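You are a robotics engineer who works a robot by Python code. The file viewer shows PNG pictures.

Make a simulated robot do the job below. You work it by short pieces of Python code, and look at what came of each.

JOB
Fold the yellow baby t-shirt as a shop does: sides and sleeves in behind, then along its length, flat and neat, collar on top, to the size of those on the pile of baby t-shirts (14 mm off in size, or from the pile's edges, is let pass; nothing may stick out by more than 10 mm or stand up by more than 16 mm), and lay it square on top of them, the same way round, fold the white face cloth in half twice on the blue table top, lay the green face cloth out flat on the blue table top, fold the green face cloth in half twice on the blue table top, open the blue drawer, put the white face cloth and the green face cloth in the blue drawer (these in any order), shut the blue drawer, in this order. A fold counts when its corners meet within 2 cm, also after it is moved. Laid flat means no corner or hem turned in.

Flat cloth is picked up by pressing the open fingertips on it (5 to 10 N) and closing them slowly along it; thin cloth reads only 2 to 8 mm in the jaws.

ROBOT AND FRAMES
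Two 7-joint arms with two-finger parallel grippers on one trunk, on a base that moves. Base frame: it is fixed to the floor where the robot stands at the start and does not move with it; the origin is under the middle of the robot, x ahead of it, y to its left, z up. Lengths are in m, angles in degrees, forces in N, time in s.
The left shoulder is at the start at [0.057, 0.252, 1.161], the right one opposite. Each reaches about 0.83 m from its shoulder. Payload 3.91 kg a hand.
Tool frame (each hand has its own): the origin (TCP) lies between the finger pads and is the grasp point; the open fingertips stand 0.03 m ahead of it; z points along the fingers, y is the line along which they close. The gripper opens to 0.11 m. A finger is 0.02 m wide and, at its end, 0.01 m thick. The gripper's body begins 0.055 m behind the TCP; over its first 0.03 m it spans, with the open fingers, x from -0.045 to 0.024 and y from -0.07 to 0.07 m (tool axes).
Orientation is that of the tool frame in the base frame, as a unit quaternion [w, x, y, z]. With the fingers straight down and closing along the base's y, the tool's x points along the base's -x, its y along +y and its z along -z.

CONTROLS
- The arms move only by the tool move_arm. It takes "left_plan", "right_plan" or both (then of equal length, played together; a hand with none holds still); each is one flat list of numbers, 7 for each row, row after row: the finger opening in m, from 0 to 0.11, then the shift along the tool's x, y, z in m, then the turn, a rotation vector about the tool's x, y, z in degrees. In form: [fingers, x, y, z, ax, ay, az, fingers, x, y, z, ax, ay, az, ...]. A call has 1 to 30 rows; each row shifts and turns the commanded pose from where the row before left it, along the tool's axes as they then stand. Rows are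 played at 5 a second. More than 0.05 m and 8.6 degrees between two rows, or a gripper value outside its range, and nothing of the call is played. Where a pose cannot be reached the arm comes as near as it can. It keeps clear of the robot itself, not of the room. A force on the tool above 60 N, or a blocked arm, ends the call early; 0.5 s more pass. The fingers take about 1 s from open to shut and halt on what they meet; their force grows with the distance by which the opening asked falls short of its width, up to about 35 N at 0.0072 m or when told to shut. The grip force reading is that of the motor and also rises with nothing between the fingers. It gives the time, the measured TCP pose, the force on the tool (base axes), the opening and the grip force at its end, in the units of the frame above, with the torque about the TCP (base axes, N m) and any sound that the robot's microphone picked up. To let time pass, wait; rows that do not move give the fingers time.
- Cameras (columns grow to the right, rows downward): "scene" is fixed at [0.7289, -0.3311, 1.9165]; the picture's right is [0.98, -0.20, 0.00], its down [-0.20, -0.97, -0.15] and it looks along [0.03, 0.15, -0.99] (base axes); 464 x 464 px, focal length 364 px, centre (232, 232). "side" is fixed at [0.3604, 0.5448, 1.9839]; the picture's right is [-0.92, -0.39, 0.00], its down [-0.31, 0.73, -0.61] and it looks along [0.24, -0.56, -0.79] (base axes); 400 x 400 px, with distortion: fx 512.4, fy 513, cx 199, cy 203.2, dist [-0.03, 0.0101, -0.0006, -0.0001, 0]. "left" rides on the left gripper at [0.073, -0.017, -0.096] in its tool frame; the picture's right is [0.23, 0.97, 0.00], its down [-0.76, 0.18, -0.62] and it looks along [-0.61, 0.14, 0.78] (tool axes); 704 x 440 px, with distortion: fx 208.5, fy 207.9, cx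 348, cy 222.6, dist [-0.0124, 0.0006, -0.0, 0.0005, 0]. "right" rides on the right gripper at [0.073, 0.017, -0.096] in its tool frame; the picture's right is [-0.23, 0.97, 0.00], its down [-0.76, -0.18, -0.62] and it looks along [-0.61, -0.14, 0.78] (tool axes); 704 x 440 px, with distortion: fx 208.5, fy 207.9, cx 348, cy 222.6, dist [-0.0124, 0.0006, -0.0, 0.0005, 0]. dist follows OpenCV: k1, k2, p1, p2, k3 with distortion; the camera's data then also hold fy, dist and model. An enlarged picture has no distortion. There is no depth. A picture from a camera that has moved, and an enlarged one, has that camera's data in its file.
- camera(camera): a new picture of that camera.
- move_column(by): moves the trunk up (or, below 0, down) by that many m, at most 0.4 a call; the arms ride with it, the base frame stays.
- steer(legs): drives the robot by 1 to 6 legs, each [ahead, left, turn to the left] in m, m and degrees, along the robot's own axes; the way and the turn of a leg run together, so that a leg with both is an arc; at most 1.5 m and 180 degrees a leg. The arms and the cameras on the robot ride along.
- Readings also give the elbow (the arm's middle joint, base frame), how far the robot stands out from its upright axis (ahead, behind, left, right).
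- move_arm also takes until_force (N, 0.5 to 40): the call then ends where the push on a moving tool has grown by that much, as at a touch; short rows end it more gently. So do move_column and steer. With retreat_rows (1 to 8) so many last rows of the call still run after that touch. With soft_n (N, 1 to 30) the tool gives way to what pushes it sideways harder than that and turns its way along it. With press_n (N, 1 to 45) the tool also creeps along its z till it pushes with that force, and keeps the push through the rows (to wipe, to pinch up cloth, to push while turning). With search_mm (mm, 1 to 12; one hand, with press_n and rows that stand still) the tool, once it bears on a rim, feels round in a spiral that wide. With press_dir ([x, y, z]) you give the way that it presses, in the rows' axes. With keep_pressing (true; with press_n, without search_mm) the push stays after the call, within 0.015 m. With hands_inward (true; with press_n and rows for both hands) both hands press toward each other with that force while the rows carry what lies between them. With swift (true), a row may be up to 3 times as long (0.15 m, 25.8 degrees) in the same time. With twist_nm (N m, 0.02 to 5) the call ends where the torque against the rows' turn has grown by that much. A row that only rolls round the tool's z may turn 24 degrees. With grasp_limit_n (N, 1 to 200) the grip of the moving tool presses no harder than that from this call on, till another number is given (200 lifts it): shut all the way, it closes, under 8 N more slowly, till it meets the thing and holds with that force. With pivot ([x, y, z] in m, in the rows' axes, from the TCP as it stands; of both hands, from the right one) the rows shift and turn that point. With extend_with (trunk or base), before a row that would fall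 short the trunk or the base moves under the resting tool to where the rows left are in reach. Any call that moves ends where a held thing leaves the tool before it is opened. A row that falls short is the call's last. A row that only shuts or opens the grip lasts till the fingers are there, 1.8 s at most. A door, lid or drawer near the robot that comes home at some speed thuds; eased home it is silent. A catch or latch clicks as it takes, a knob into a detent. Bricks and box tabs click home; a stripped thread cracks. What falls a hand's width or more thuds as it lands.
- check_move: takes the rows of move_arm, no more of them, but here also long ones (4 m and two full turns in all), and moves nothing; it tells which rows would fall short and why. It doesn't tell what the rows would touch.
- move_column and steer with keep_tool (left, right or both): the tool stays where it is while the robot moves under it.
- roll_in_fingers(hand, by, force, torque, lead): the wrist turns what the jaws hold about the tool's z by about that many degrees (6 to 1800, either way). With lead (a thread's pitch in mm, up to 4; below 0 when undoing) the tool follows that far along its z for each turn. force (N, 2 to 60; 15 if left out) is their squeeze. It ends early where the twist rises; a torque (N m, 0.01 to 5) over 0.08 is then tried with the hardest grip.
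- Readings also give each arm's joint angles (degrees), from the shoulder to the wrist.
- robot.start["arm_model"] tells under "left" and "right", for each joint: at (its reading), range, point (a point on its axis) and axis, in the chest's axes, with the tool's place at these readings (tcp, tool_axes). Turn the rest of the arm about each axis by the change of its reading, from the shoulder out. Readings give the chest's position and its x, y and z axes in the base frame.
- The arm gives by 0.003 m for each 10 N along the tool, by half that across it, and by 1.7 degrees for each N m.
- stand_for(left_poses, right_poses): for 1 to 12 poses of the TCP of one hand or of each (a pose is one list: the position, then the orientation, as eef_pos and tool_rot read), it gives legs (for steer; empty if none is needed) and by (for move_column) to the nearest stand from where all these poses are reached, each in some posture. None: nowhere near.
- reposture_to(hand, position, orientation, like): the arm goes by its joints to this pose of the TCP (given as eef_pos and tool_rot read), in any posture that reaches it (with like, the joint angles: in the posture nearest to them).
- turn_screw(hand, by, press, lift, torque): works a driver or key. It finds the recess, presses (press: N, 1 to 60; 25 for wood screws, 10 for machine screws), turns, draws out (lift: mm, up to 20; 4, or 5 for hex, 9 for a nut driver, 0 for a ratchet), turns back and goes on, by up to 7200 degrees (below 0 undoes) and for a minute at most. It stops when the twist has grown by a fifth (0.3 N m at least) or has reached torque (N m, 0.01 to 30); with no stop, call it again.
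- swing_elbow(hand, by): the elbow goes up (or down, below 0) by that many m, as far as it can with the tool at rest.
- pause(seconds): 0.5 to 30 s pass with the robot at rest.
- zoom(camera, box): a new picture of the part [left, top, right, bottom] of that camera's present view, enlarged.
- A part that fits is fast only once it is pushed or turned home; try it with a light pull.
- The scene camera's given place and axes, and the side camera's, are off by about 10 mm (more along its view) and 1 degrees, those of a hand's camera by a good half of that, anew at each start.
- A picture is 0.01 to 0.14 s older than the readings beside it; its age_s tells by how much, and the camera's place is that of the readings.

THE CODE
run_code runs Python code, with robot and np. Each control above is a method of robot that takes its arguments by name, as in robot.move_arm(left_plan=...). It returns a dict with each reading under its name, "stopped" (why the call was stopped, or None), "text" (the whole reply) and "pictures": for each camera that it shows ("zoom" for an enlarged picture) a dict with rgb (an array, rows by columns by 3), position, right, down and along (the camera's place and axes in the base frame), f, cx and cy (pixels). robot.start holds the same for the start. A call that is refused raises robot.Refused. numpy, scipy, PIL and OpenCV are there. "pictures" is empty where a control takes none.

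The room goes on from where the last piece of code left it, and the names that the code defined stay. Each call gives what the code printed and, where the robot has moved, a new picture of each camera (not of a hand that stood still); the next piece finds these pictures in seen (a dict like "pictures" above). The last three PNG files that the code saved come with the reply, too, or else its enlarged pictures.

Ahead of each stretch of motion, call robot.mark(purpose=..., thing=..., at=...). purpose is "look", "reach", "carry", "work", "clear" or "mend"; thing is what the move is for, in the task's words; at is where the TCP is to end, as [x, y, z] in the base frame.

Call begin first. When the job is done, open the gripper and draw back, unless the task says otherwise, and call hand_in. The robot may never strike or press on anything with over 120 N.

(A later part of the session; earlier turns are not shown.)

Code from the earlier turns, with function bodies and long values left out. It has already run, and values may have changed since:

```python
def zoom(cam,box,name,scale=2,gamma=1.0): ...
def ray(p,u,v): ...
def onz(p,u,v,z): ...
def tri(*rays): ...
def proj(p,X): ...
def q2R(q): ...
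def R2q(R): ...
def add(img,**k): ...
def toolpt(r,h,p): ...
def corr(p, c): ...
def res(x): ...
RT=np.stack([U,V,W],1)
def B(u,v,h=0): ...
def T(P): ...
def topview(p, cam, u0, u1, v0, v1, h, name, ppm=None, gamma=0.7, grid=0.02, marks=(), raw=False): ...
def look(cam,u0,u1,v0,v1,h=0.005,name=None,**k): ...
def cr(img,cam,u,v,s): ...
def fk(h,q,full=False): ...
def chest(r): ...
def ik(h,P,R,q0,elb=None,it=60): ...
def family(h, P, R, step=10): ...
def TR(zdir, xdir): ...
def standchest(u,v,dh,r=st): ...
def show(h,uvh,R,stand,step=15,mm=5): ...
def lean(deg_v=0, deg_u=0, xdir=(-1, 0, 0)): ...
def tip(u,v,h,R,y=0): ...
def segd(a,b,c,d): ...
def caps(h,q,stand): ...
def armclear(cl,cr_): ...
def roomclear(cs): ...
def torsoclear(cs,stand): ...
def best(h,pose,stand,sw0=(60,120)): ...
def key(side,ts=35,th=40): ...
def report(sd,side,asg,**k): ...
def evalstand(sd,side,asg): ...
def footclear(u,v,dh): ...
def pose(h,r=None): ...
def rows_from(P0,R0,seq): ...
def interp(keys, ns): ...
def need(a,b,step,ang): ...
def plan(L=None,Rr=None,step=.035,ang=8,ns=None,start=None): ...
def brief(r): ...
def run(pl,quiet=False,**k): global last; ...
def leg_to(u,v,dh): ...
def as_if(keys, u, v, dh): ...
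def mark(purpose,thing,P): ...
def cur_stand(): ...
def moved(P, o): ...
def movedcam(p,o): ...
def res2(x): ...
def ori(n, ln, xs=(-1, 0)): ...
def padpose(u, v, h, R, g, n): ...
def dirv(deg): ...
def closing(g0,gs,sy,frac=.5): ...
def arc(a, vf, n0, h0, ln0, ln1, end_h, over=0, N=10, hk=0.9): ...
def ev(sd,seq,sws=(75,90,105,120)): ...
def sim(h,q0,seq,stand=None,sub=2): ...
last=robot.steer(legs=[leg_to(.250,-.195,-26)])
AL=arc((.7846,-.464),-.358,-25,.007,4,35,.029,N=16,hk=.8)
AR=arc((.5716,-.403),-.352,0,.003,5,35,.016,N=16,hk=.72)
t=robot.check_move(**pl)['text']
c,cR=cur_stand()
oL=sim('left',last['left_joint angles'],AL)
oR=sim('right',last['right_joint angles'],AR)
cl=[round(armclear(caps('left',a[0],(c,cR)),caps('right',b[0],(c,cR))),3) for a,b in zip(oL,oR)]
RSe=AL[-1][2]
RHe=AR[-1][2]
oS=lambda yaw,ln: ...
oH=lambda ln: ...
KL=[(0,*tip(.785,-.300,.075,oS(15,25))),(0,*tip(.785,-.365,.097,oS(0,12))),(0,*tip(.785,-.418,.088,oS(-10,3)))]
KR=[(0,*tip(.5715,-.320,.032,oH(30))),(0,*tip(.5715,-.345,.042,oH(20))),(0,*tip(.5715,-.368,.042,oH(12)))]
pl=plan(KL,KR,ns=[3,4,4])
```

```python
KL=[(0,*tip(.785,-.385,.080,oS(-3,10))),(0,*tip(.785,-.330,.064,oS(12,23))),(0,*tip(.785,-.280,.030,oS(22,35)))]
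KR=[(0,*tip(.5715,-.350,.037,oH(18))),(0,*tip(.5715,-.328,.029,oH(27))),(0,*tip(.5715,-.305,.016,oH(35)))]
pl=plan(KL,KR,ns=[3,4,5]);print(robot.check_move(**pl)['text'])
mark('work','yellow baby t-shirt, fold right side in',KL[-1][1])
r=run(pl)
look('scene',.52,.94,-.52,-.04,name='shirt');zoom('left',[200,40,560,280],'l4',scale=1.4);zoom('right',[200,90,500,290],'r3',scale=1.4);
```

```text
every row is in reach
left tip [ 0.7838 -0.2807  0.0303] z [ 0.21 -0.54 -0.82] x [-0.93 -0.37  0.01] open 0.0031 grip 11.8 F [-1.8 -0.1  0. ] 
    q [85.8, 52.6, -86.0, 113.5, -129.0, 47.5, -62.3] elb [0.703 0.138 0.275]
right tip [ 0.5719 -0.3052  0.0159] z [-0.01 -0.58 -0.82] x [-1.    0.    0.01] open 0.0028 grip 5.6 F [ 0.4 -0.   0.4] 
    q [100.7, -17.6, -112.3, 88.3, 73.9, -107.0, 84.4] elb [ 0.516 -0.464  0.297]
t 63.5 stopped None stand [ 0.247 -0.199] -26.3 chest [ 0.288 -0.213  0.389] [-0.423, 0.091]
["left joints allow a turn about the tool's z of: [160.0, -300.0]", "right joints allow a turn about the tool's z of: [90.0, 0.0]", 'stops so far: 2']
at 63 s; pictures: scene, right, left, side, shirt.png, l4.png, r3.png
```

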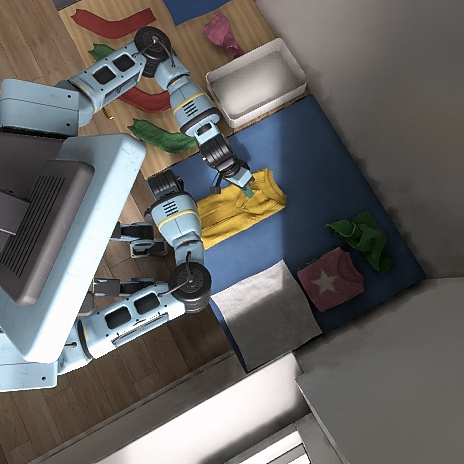

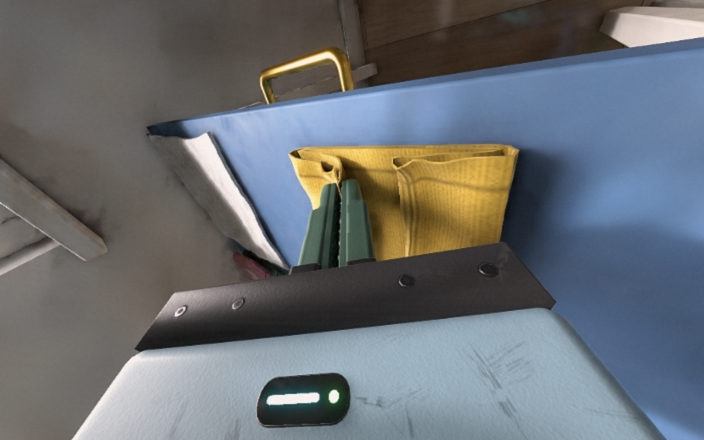

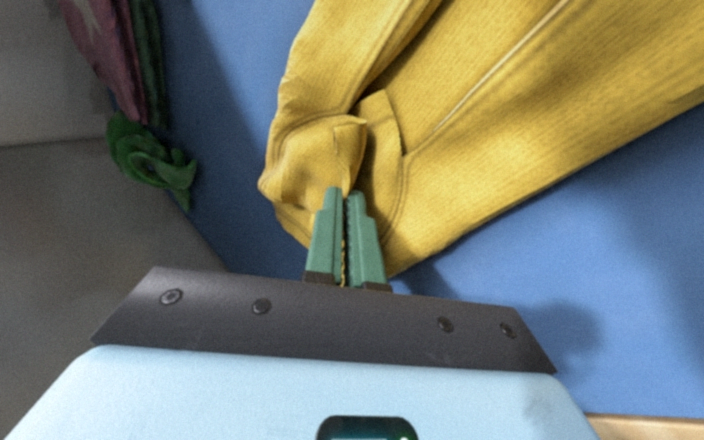

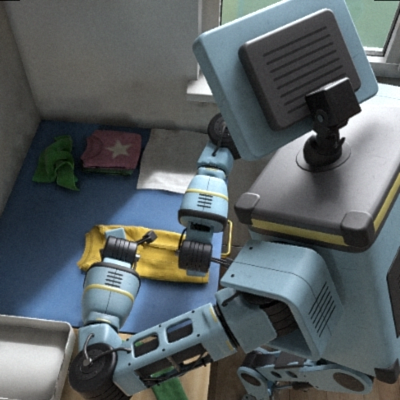

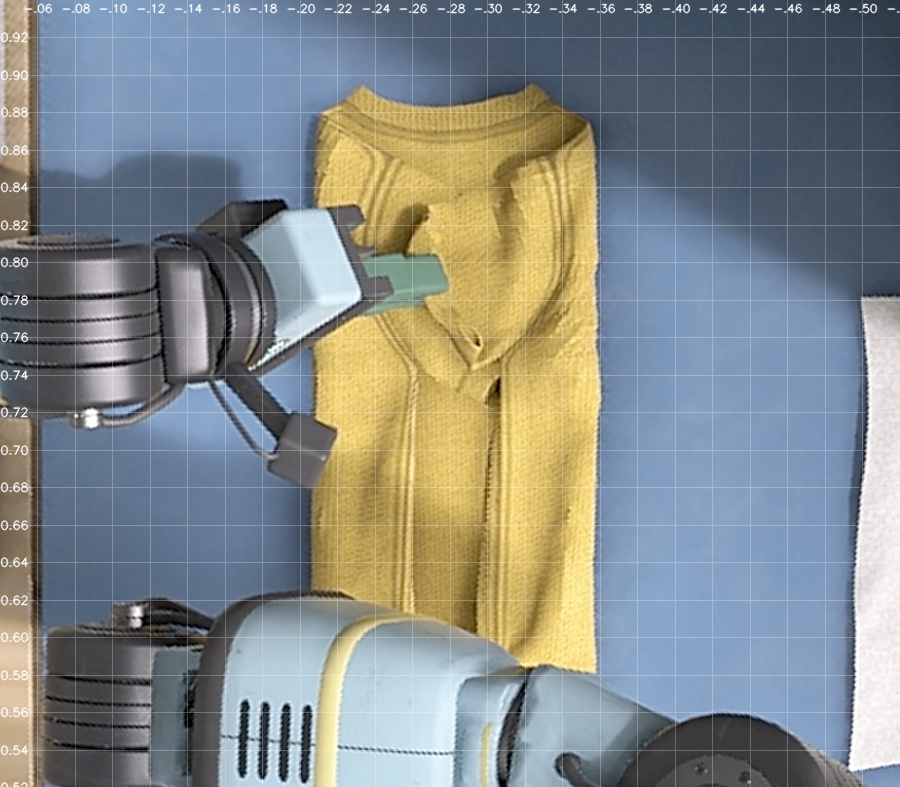

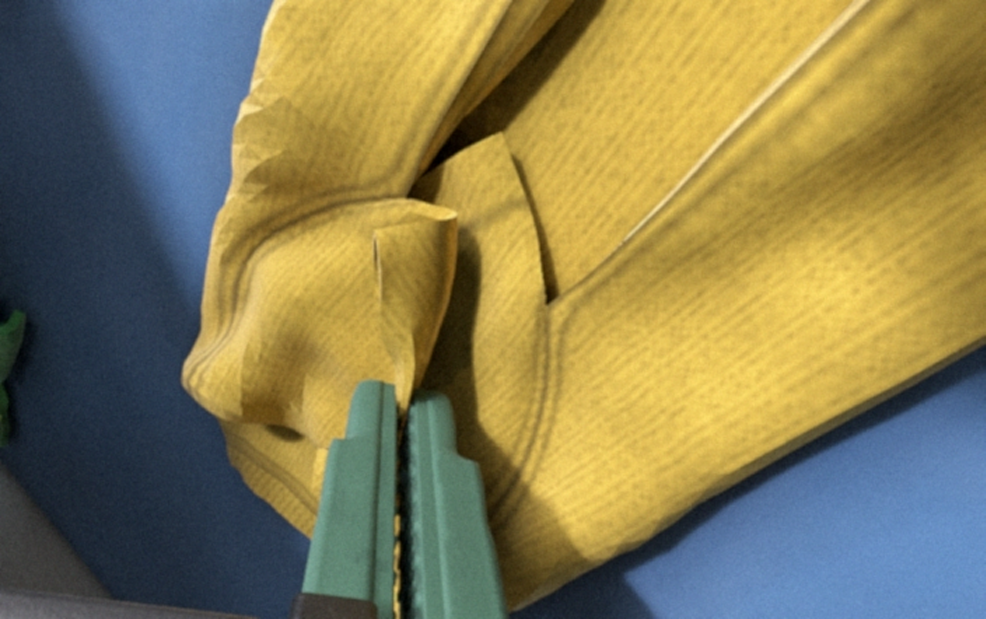

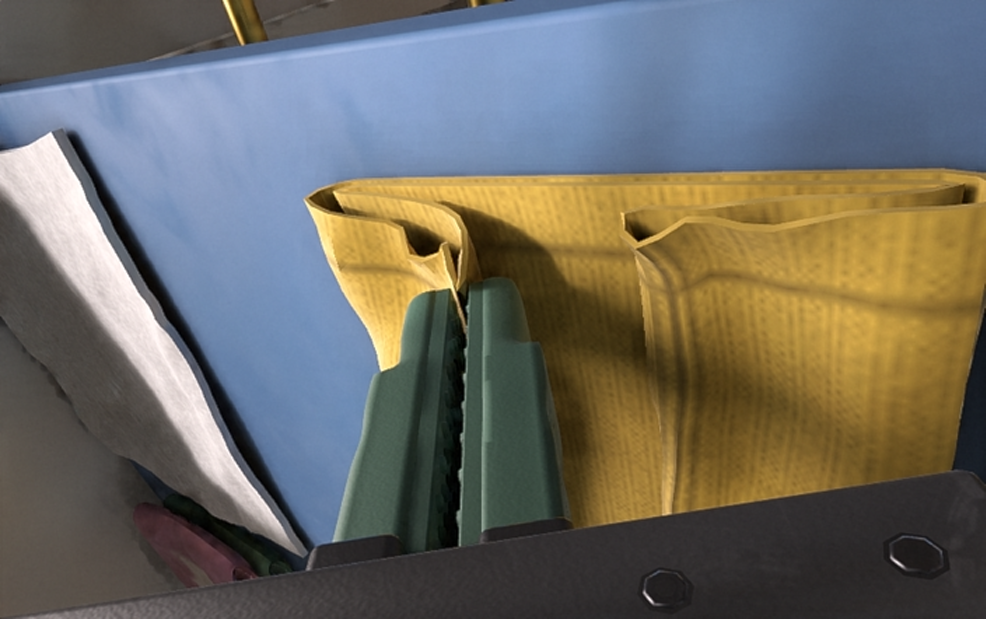

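```python
RS1=oS(22,42)
KL=[(0,*tip(.782,-.269,.025,RS1)),(.015,*tip(.782,-.267,.028,RS1)),(.015,*tip(.778,-.232,.026,RS1)),(.015,*tip(.770,-.200,.045,oS(18,32)))]
KR=[(0,*tip(.5715,-.299,.014,oH(35))),(.014,*tip(.5715,-.298,.017,oH(35))),(.014,*tip(.5715,-.278,.020,oH(28))),(.02,*tip(.5715,-.270,.05,oH(12)))]
pl=plan(KL,KR,ns=[3,3,4,4]);t=robot.check_move(**pl)['text'];print(t)
if t.startswith('every'):
    mark('clear','yellow baby t-shirt, right side',KL[-1][1])
    r=run(pl)
    look('scene',.52,.94,-.52,-.04,name='shirt');zoom('left',[150,20,510,260],'l4',scale=1.4);zoom('right',[200,60,560,300],'r3',scale=1.4);
```

```text
every row is in reach
left tip [ 0.7697 -0.1997  0.0443] z [ 0.17 -0.5  -0.85] x [-0.95 -0.31 -0.  ] open 0.0154 grip 0.0 F [-1.5 -0.4 -0.2] 
    q [89.1, 66.3, -89.0, 122.0, -119.9, 46.0, -73.1] elb [0.676 0.203 0.311]
right tip [ 0.571  -0.2697  0.0497] z [ 0.   -0.21 -0.98] x [-1.    0.   -0.01] open 0.0185 grip 0.1 F [-0.1 -0.1  0. ] 
    q [98.5, -6.7, -97.7, 101.1, 71.7, -99.5, 83.1] elb [ 0.504 -0.524  0.286]
t 66.8 stopped None stand [ 0.247 -0.199] -26.3 chest [ 0.288 -0.213  0.388] [-0.423, 0.091]
["left joints allow a turn about the tool's z of: [130.0, -310.0]", "right joints allow a turn about the tool's z of: [90.0, -250.0]", 'stops so far: 2']
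at 67 s; pictures: scene, right, left, side, shirt.png, l4.png, r3.png
```

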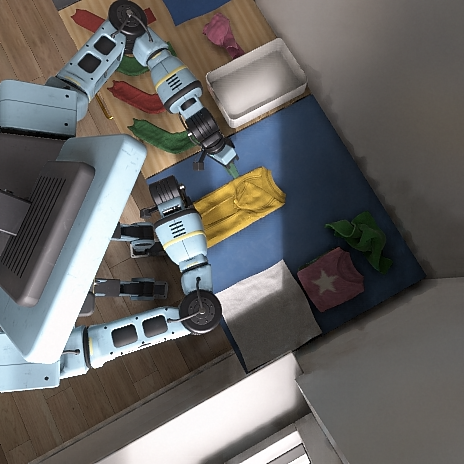

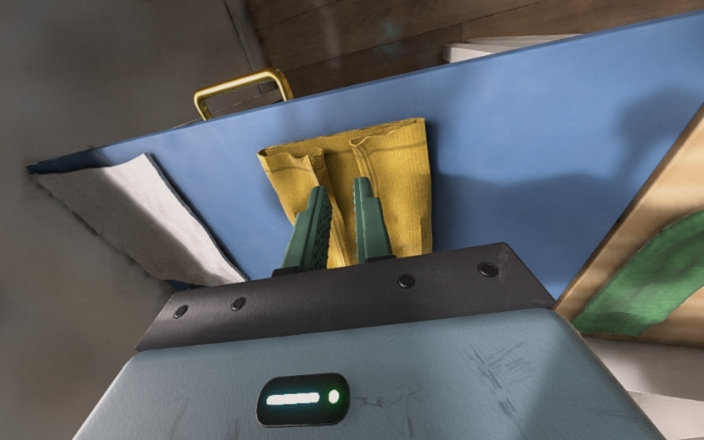

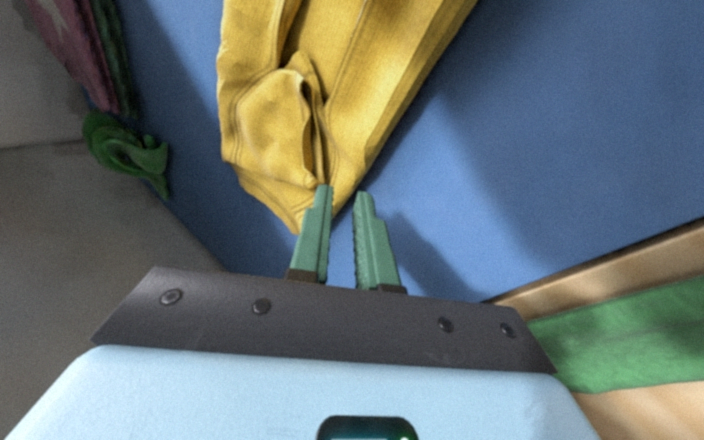

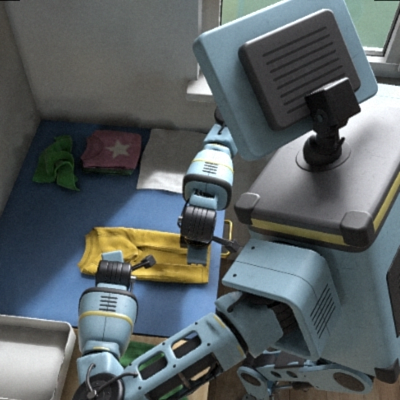

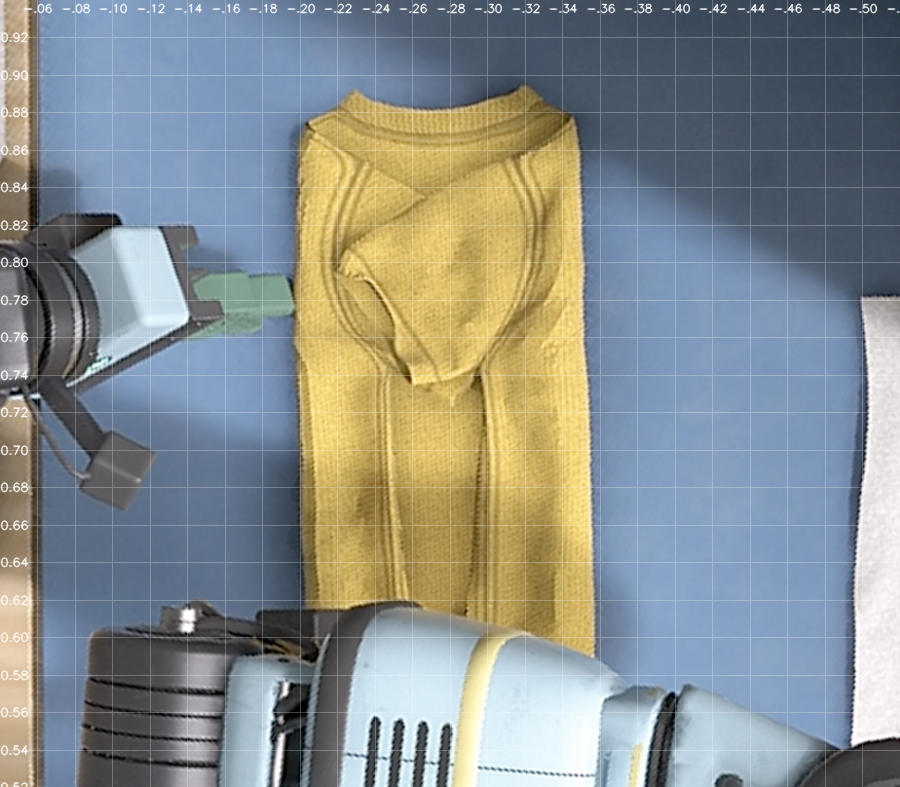

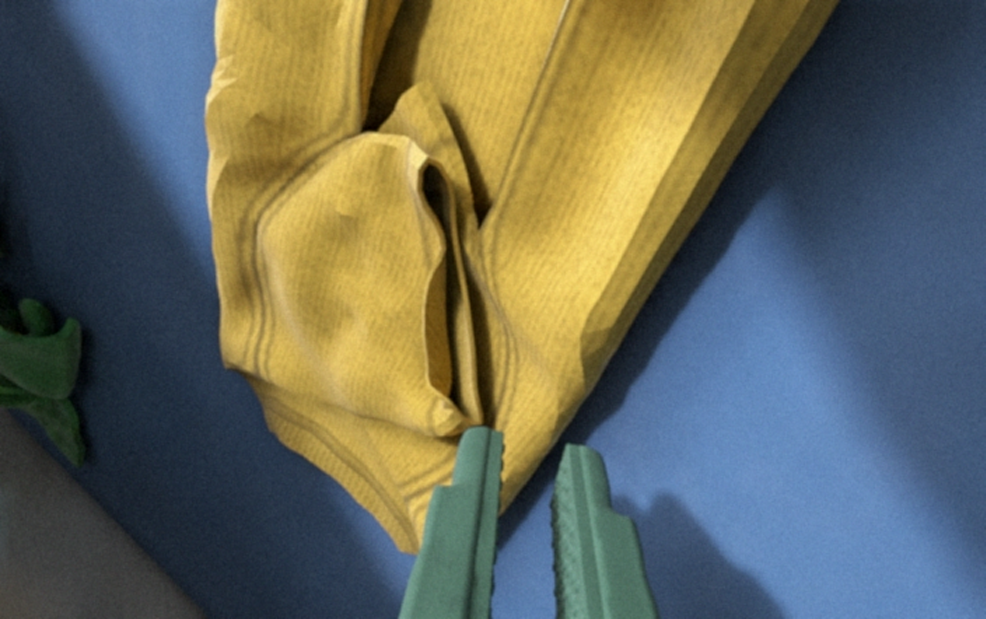

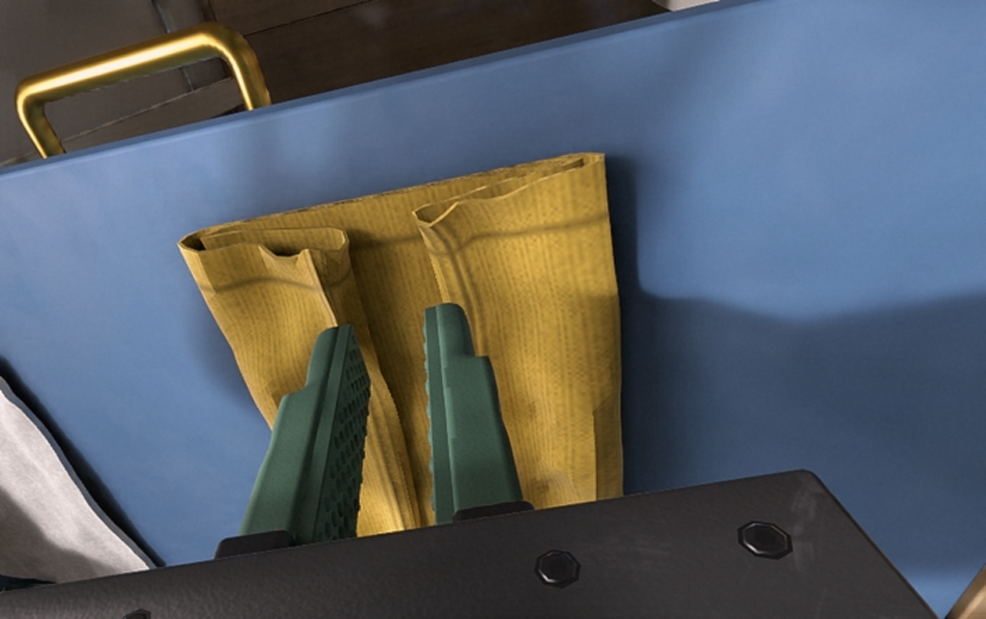

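```python
def side_by(u,v,h,lu,hand,lv=4):
    s=1 if hand=='left' else -1
    return tip(u,v,h,lean(s*lv,lu,(0,s,0)))
def pair(u,h,lu,vl=-.229,vr=-.333,lvl=5,lvr=5): return (side_by(u,vl,h,lu,'left',lvl),side_by(u,vr,h,lu,'right',lvr))
seqF=[pair(.565,.005,-3),pair(.71,.15,5),pair(.855,.035,20)]
print('length fold')
for u in(.25,.28,.31,.34):
  for v in(-.24,-.28):
    for dh in(-10,0):
        e=ev(standchest(u,v,dh),seqF)
        print(u,v,dh,None if e is None else e.round(3))
seqP=[pair(.93,.19,-30,-.568,-.665,14,0),pair(.81,.05,-25,-.568,-.665,14,0)]
print('pile')
for u in(.25,.28,.31,.34):
  for v in(-.24,-.28,-.32):
    for dh in(-40,-30,-20):
        e=ev(standchest(u,v,dh),seqP,sws=(90,105,120,135,150))
        if e is not None: print(u,v,dh,e.round(3))
```

```text
length fold
0.25 -0.24 -10 None
0.25 -0.24 0 None
0.25 -0.28 -10 None
0.25 -0.28 0 None
0.28 -0.24 -10 None
0.28 -0.24 0 None
0.28 -0.28 -10 None
0.28 -0.28 0 [13.183 27.848 -0.002  0.046  0.034]
0.31 -0.24 -10 [ 8.204 21.435 -0.     0.024  0.034]
0.31 -0.24 0 [ 4.83  40.672 -0.002  0.051  0.034]
0.31 -0.28 -10 None
0.31 -0.28 0 [ 9.229 48.755  0.001  0.066  0.034]
0.34 -0.24 -10 [ 5.552 46.596  0.     0.049  0.034]
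0.34 -0.24 0 [ 1.091 55.715  0.001  0.063  0.034]
0.34 -0.28 -10 [ 0.052 39.67   0.003  0.035  0.034]
0.34 -0.28 0 [ 5.715 61.791  0.008  0.067  0.034]
pile
0.25 -0.28 -20 [12.25  33.328  0.02   0.019  0.032]
0.25 -0.32 -20 [23.692 48.328 -0.006  0.048  0.032]
0.28 -0.28 -30 [21.062 32.376  0.018  0.041  0.032]
0.28 -0.28 -20 [16.949 47.42   0.004  0.031  0.032]
0.28 -0.32 -30 [20.511 38.644  0.012  0.039  0.032]
0.28 -0.32 -20 [26.259 61.556 -0.024  0.054  0.032]
0.31 -0.24 -30 [26.945 46.045  0.021  0.059  0.032]
0.31 -0.24 -20 [ 8.763 39.686  0.019  0.011  0.032]
0.31 -0.28 -30 [30.876 51.736  0.016  0.068  0.032]
0.31 -0.28 -20 [19.419 57.158 -0.012  0.037  0.032]
0.31 -0.32 -40 [ 5.087 24.378  0.014  0.002  0.032]
0.31 -0.32 -30 [29.021 55.591 -0.007  0.06   0.032]
0.31 -0.32 -20 [27.648 69.461 -0.039  0.058  0.032]
0.34 -0.24 -40 [17.658 34.686  0.021  0.032  0.032]
0.34 -0.24 -30 [26.009 60.197  0.019  0.061  0.032]
0.34 -0.24 -20 [11.554 50.277  0.006  0.018  0.032]
0.34 -0.28 -40 [18.113 42.957  0.016  0.034  0.032]
0.34 -0.28 -30 [32.197 64.677  0.004  0.075  0.032]
0.34 -0.28 -20 [19.888 64.9   -0.025  0.041  0.032]
0.34 -0.32 -40 [17.004 48.213  0.012  0.031  0.032]
0.34 -0.32 -30 [35.319 67.862 -0.024  0.076  0.032]
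0.34 -0.32 -20 [26.976 76.2   -0.052  0.06   0.032]
at 67 s; pictures: none, as the robot has not moved
```

```python
mark('reach','yellow baby t-shirt, hem',B(.565,-.28,.06))
last=robot.steer(legs=[leg_to(.295,-.268,0)]);brief(last)
look('scene',.52,.94,-.52,-.04,name='shirt');
```

```text
left tip [ 0.766  -0.0454  0.0443] z [ 0.36 -0.39 -0.85] x [-0.73 -0.68  0.  ] open 0.0154 grip 0.0 F [-1.3 -0.6  0. ] 
    q [89.0, 66.3, -89.0, 122.0, -119.9, 45.9, -73.0] elb [0.511 0.281 0.311]
right tip [ 0.6149 -0.1924  0.0495] z [ 0.09 -0.19 -0.98] x [-0.91 -0.42 -0.  ] open 0.0185 grip 0.2 F [0.1 0.2 0.1] 
    q [98.5, -6.8, -97.7, 101.1, 71.7, -99.6, 83.2] elb [ 0.662 -0.45   0.286]
t 72.8 stopped stopped in leg 1: the robot was blocked (the scanner: something stands in the base's way); the commanded pose is now the measured one stand [ 0.296 -0.259] -1.2 chest [ 0.335 -0.261  0.388] [-0.422, 0.092]
['stops so far: 3', "stopped in leg 1: the robot was blocked (the scanner: something stands in the base's way); the commanded pose is now the measured one"]
at 73 s; pictures: scene, right, left, side, shirt.png
```

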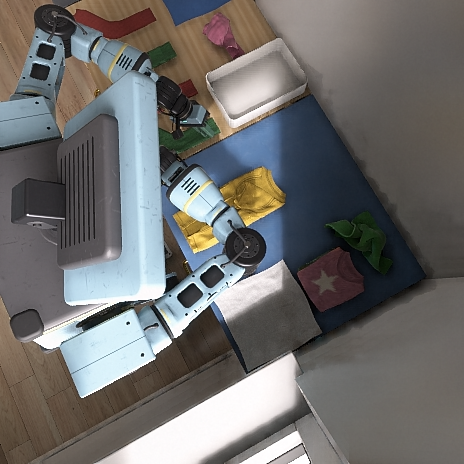

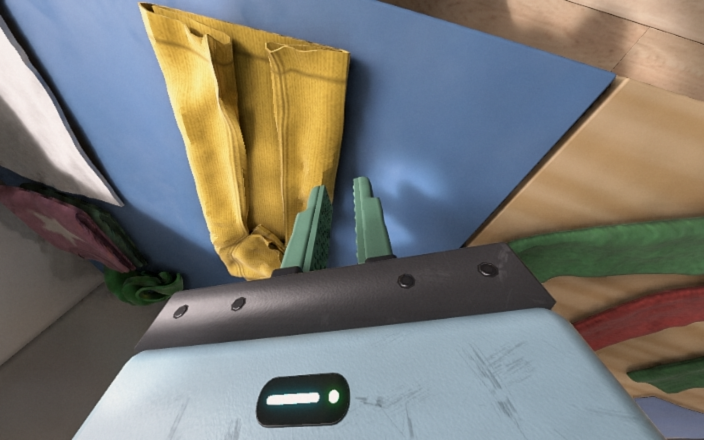

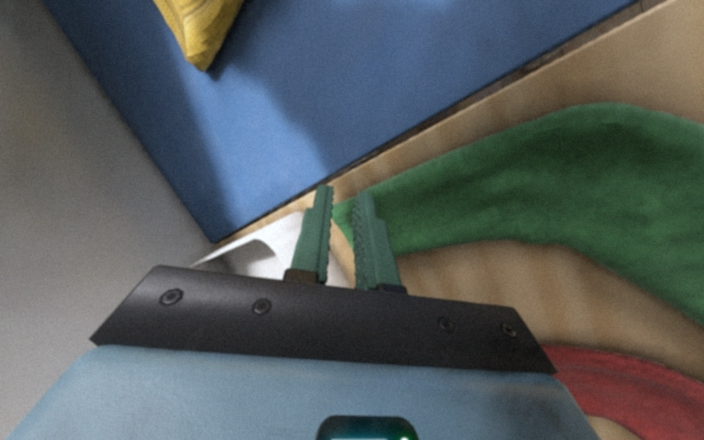

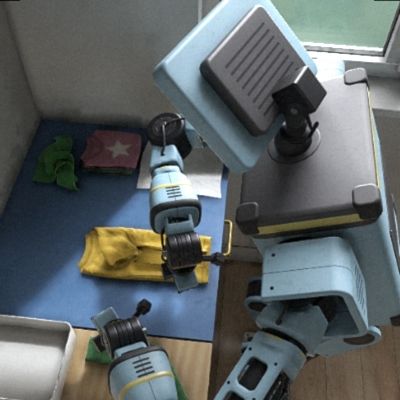

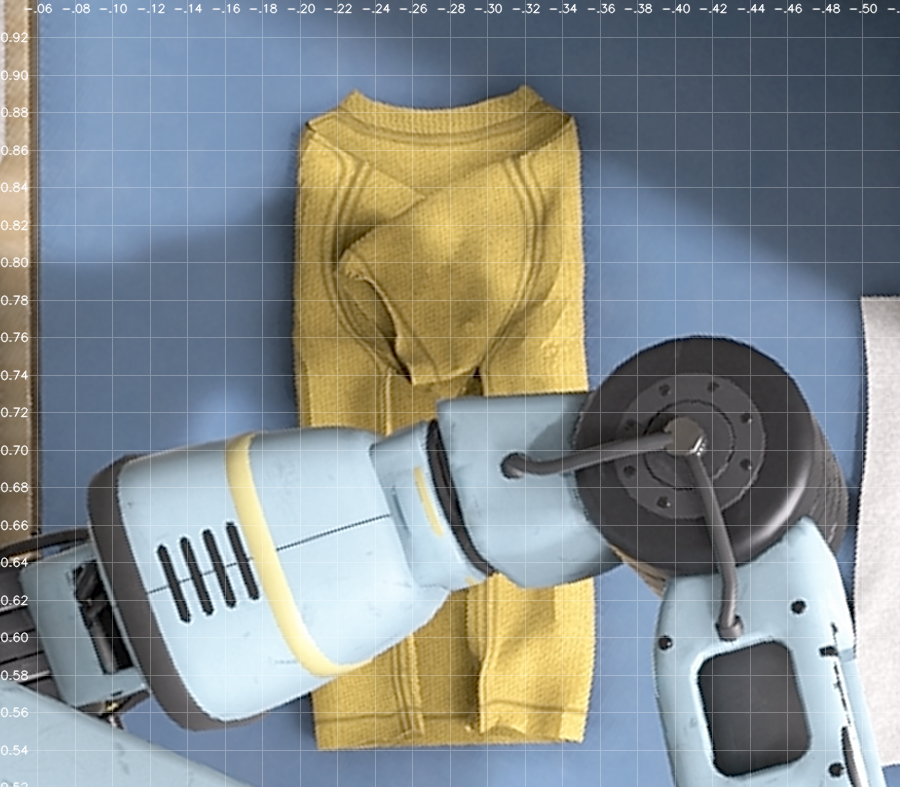

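```python
c,cR=cur_stand()
pL=side_by(.565,-.232,.11,0,'left',4);pR=side_by(.570,-.333,.06,0,'right',4)
for h,p in(('left',pL),('right',pR)):
    for f in family(h,cR.T@(p[0]-c),cR.T@p[1],15): print(h,f[0],f[1].round(),round(f[2]),T(caps(h,f[1],(c,cR))[0][1]).round(2))
sq=interp([(0,*pose('right')),(0,*pR)],[10]);o=sim('right',last['right_joint angles'],sq);print(o[-1]);qR=o[-1][0]
FL=[f for f in family('left',cR.T@(pL[0]-c),cR.T@pL[1],15) if f[1][5]<0 and f[0]==105][0][1]
q0=np.array(last['left_joint angles'])
for t in np.linspace(0,1,11):
    cs=caps('left',q0+(FL-q0)*t,(c,cR));print(T(cs[0][1]).round(2),T(cs[5][1]).round(2),round(armclear(cs,caps('right',qR,(c,cR))),3),round(torsoclear(cs,(c,cR)),3))
```

```text
left -180 [ 166.  -13. -138.  136.  108.  -14.   23.] 4 [ 0.57 -0.11  0.62]
left -180 [ 166.  -13. -138.  136.  -72.   14. -157.] 4 [ 0.57 -0.11  0.62]
left 75 [  80.   17.  -73.  136.   68. -113.   19.] 2 [0.63 0.06 0.2 ]
left 75 [  80.   17.  -73.  136. -112.  113. -161.] 2 [0.63 0.06 0.2 ]
left 90 [ 94.  20. -84. 136.  74. -99.  24.] 8 [0.66 0.07 0.27]
left 90 [  94.   20.  -84.  136. -106.   99. -156.] 8 [0.66 0.07 0.27]
left 105 [108.  20. -96. 136.  78. -85.  28.] 8 [0.68 0.07 0.34]
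left 105 [ 108.   20.  -96.  136. -102.   85. -152.] 8 [0.68 0.07 0.34]
left 120 [ 122.   17. -107.  136.   82.  -71.   30.] 8 [0.68 0.06 0.41]
left 120 [ 122.   17. -107.  136.  -98.   71. -150.] 8 [0.68 0.06 0.41]
left 135 [ 135.   12. -117.  136.   86.  -57.   32.] 8 [0.67 0.03 0.48]
left 135 [ 135.   12. -117.  136.  -94.   57. -148.] 8 [0.67 0.03 0.48]
left 150 [ 146.    5. -126.  136.   90.  -43.   32.] 8 [ 0.65 -0.01  0.54]
left 150 [ 146.    5. -126.  136.  -90.   43. -148.] 8 [ 0.65 -0.01  0.54]
left 165 [ 157.   -3. -132.  136.   96.  -28.   31.] 8 [ 0.62 -0.06  0.59]
left 165 [ 157.   -3. -132.  136.  -84.   28. -149.] 8 [ 0.62 -0.06  0.59]
right 75 [  75.   27.  -76.  136.   60. -106.    8.] 8 [ 0.59 -0.64  0.19]
right 75 [  75.   27.  -76.  136. -120.  106. -172.] 0 [ 0.59 -0.64  0.19]
right 90 [ 90.  28. -90. 136.  65. -93.  15.] 8 [ 0.62 -0.65  0.25]
right 90 [  90.   28.  -90.  136. -115.   93. -165.] 7 [ 0.62 -0.65  0.25]
right 105 [ 105.   27. -104.  136.   70.  -80.   21.] 8 [ 0.65 -0.64  0.32]
right 105 [ 105.   27. -104.  136. -110.   80. -159.] 8 [ 0.65 -0.64  0.32]
right 120 [ 119.   22. -116.  136.   73.  -67.   25.] 8 [ 0.66 -0.62  0.39]
right 120 [ 119.   22. -116.  136. -107.   67. -155.] 8 [ 0.66 -0.62  0.39]
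right 135 [ 131.   15. -127.  136.   75.  -53.   30.] 8 [ 0.67 -0.58  0.46]
right 135 [ 131.   15. -127.  136. -105.   53. -150.] 8 [ 0.67 -0.58  0.46]
right 150 [ 141.    6. -136.  136.   76.  -39.   35.] 8 [ 0.65 -0.53  0.51]
right 150 [ 141.    6. -136.  136. -104.   39. -145.] 8 [ 0.65 -0.53  0.51]
right 165 [ 150.   -4. -142.  136.   74.  -25.   42.] 5 [ 0.63 -0.48  0.55]
right 165 [ 150.   -4. -142.  136. -106.   25. -138.] 5 [ 0.63 -0.48  0.55]
(array([ 104.9334,   26.7849, -103.8292,  136.3573,   69.5696,  -80.1677,   20.5679]), np.float64(4.435324700068009e-06))
[0.51 0.28 0.31] [ 0.76 -0.04  0.05] 0.235 0.188
[0.53 0.27 0.31] [ 0.73 -0.14  0.1 ] 0.19 0.181
[0.56 0.25 0.3 ] [ 0.71 -0.21  0.16] 0.11 0.174
[0.58 0.23 0.3 ] [ 0.71 -0.26  0.22] 0.082 0.166
[0.6  0.21 0.3 ] [ 0.72 -0.29  0.26] 0.09 0.157
[0.62 0.19 0.31] [ 0.73 -0.31  0.28] 0.087 0.149
[0.63 0.17 0.31] [ 0.74 -0.32  0.26] 0.076 0.139
[0.65 0.15 0.32] [ 0.73 -0.33  0.22] 0.049 0.13
[0.66 0.12 0.32] [ 0.69 -0.32  0.17] 0.025 0.118
[0.67 0.1  0.33] [ 0.63 -0.28  0.13] 0.019 0.096
[0.68 0.07 0.34] [ 0.57 -0.23  0.12] 0.031 0.073
at 73 s; pictures: none, as the robot has not moved
```

```python
c,cR=cur_stand()
for ps in (side_by(.71,-.229,.15,5,'left'),side_by(.855,-.229,.035,20,'left')):
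    print([(f[0],f[1].round()) for f in family('left',cR.T@(ps[0]-c),cR.T@ps[1],15) if f[0] in(90,105)])
mark('reach','yellow baby t-shirt, hem',pR[0])
r=run(plan(Rr=[(.03,*pR)]))
pL=side_by(.570,-.205,.09,0,'left',4)
FL=[f for f in family('left',cR.T@(pL[0]-c),cR.T@pL[1],15) if f[1][5]<0 and f[0]==105][0][1]
mark('reach','yellow baby t-shirt, hem',pL[0])
last=robot.reposture_to(hand='left',position=[float(a) for a in pL[0]],orientation=[float(a) for a in R2q(pL[1])],like=[float(a) for a in FL]);brief(last)
look('right',.51,.64,-.39,-.17,name='rt',h=.006,gamma=1,grid=.01);look('left',.51,.64,-.39,-.17,name='lt',h=.009,gamma=1,grid=.01);
```

```text
[(90, array([103.,  23., -79., 108.,  88., -95.,  -4.])), (105, array([116.,  24., -94., 108.,  96., -83.,  -4.]))]
[(90, array([100.,   1., -87.,  39.,  94., -94., -50.])), (90, array([100.,   1., -87.,  39., -86.,  94., 130.])), (105, array([ 105.,    0., -101.,   39.,  108.,  -88.,  -51.])), (105, array([ 105.,    0., -101.,   39.,  -72.,   88.,  129.]))]
left tip [ 0.7661 -0.045   0.0442] z [ 0.36 -0.39 -0.85] x [-0.73 -0.68  0.  ] open 0.0154 grip 0.1 F [-1.2 -0.5  0. ] 
    q [89.1, 66.3, -88.9, 122.0, -119.9, 45.9, -73.0] elb [0.511 0.281 0.311]
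right tip [ 0.5701 -0.3326  0.0603] z [-0.    0.07 -1.  ] x [-0.   -1.   -0.07] open 0.0305 grip 0.1 F [ 0.4 -0.1  0.3] 
    q [104.7, 27.0, -103.5, 136.5, 69.5, -80.3, 20.4] elb [ 0.649 -0.644  0.32 ]
t 75.2 stopped None stand [ 0.296 -0.259] -1.2 chest [ 0.335 -0.26   0.388] [-0.422, 0.092]
["right joints allow a turn about the tool's z of: [170.0, -200.0]", 'stops so far: 3']
left tip [ 0.5702 -0.2051  0.0902] z [ 0.   -0.07 -1.  ] x [-0.    1.   -0.07] open 0.0154 grip 0.0 F [ 0.1  0.1 -0.4] 
    q [105.8, 25.7, -98.4, 137.9, 74.1, -84.1, 24.6] elb [0.67  0.102 0.329]
right tip [ 0.57   -0.3327  0.06  ] z [-0.    0.07 -1.  ] x [-0.   -1.   -0.07] open 0.0305 grip 0.0 F [-0.2  0.1  0. ] 
    q [104.6, 27.0, -103.6, 136.4, 69.4, -80.3, 20.4] elb [ 0.648 -0.645  0.32 ]
t 80.9 stopped None stand [ 0.296 -0.259] -1.2 chest [ 0.335 -0.261  0.388] [-0.422, 0.092]
['stops so far: 3']
at 81 s; pictures: scene, right, left, side, rt.png, lt.png
```

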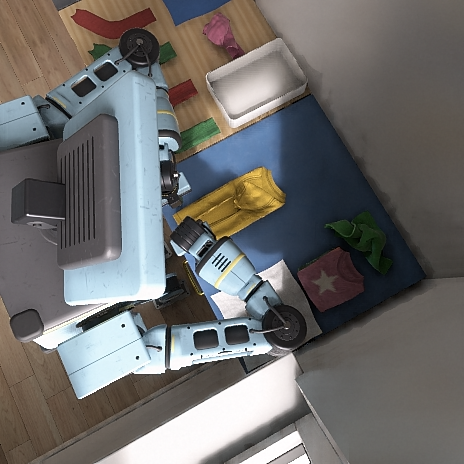

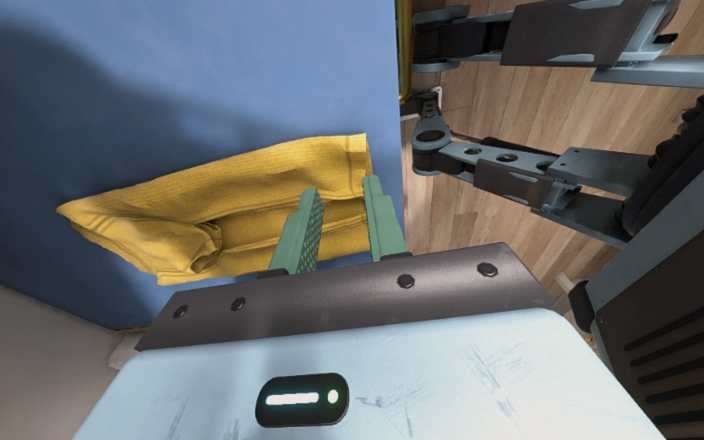

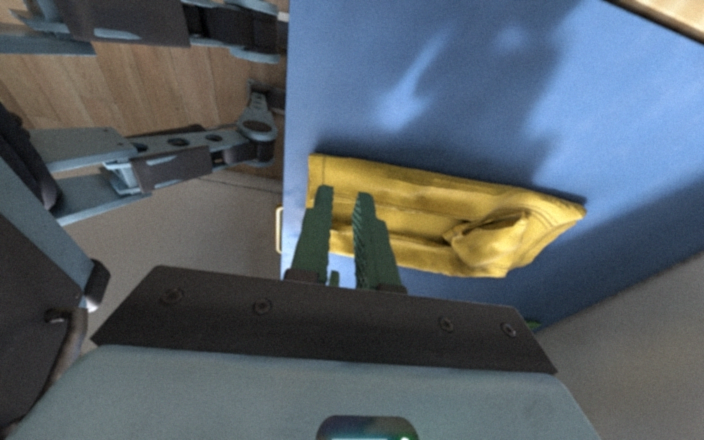

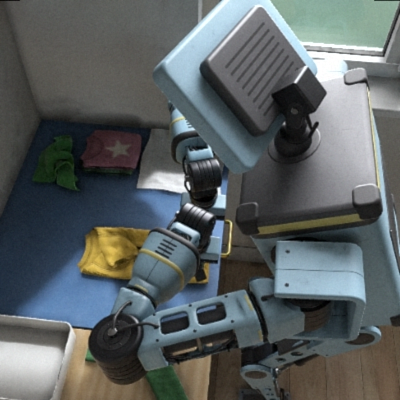

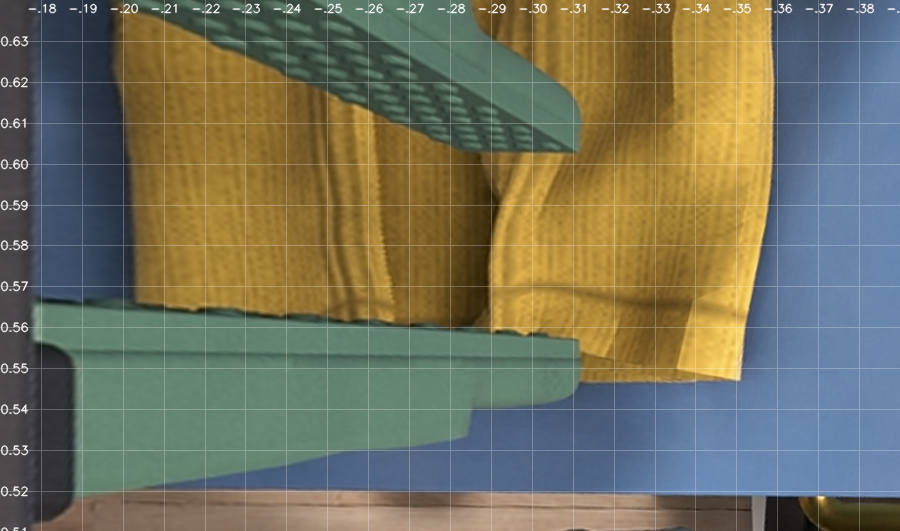

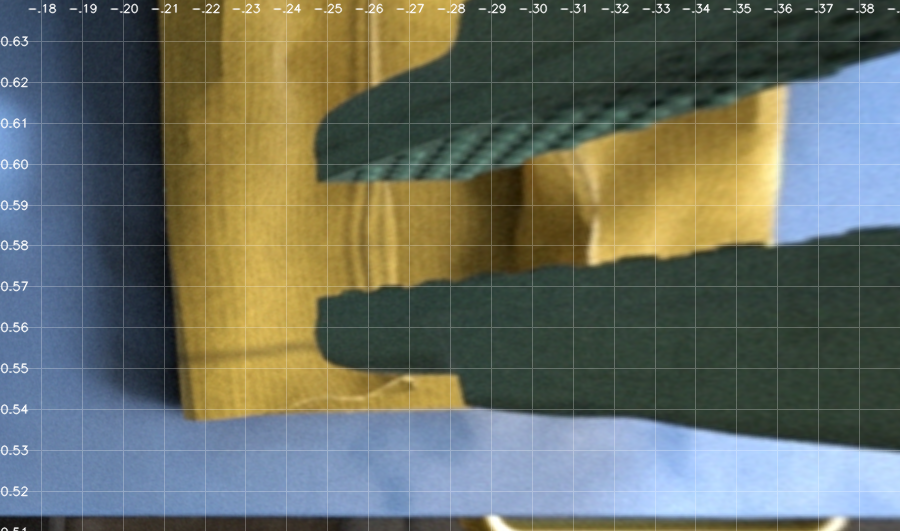

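```python
kL=(.025,*side_by(.5555,-.231,.026,0,'left',5));kR=(.025,*side_by(.5655,-.334,.022,0,'right',5))
pl=plan([kL],[kR],ns=[5]);t=robot.check_move(**pl)['text'];print(t)
if t.startswith('every'):
    r=run(pl)
    r=run({'left_plan':[.025,0,0,0,0,0,0]*9,'right_plan':[.025,0,0,0,0,0,0]*9},press_n=7)
    zoom('left',[250,110,450,260],'l3',scale=1.4);zoom('right',[250,110,450,260],'r3',scale=1.4);
    print(RT.T@pose('left')[1][:,1],RT.T@pose('right')[1][:,1])
```

```text
every row is in reach
left tip [ 0.5549 -0.2308  0.0257] z [-0.   -0.09 -1.  ] x [-0.    1.   -0.09] open 0.0252 grip 0.1 F [-0.5 -0.2  0.3] 
    q [97.7, 20.7, -105.0, 132.6, 62.2, -81.2, 26.5] elb [0.666 0.075 0.28 ]
right tip [ 0.5652 -0.3347  0.0221] z [-0.01  0.08 -1.  ] x [-0.   -1.   -0.08] open 0.0246 grip 0.0 F [ 0.1 -0.2  0.1] 
    q [100.1, 27.4, -107.4, 134.4, 62.5, -77.9, 19.7] elb [ 0.641 -0.647  0.295]
t 82.6 stopped None stand [ 0.296 -0.259] -1.2 chest [ 0.335 -0.261  0.388] [-0.422, 0.092]
["left joints allow a turn about the tool's z of: [220.0, -170.0]", "right joints allow a turn about the tool's z of: [180.0, -230.0]", 'stops so far: 3']
left tip [ 0.5549 -0.2321  0.0083] z [-0.   -0.09 -1.  ] x [ 0.    1.   -0.09] open 0.0252 grip 0.1 F [0.1 0.8 4.9] 
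    q [95.8, 20.5, -106.6, 130.8, 59.6, -80.0, 25.7] elb [0.663 0.075 0.269]
right tip [ 0.5654 -0.333   0.0046] z [-0.    0.08 -1.  ] x [-0.   -1.   -0.08] open 0.0246 grip 0.4 F [ 0.3 -1.5  6.1] 
    q [98.1, 27.0, -108.9, 132.4, 59.9, -76.9, 19.1] elb [ 0.639 -0.645  0.284]
t 84.8 stopped None stand [ 0.296 -0.259] -1.2 chest [ 0.334 -0.261  0.388] [-0.422, 0.092]
["left joints allow a turn about the tool's z of: [230.0, -170.0]", "right joints allow a turn about the tool's z of: [180.0, -220.0]", 'stops so far: 3']
[ 1.     -0.0007 -0.002 ] [-1.      0.0005  0.0036]
at 85 s; pictures: scene, right, left, side, l3.png, r3.png
```

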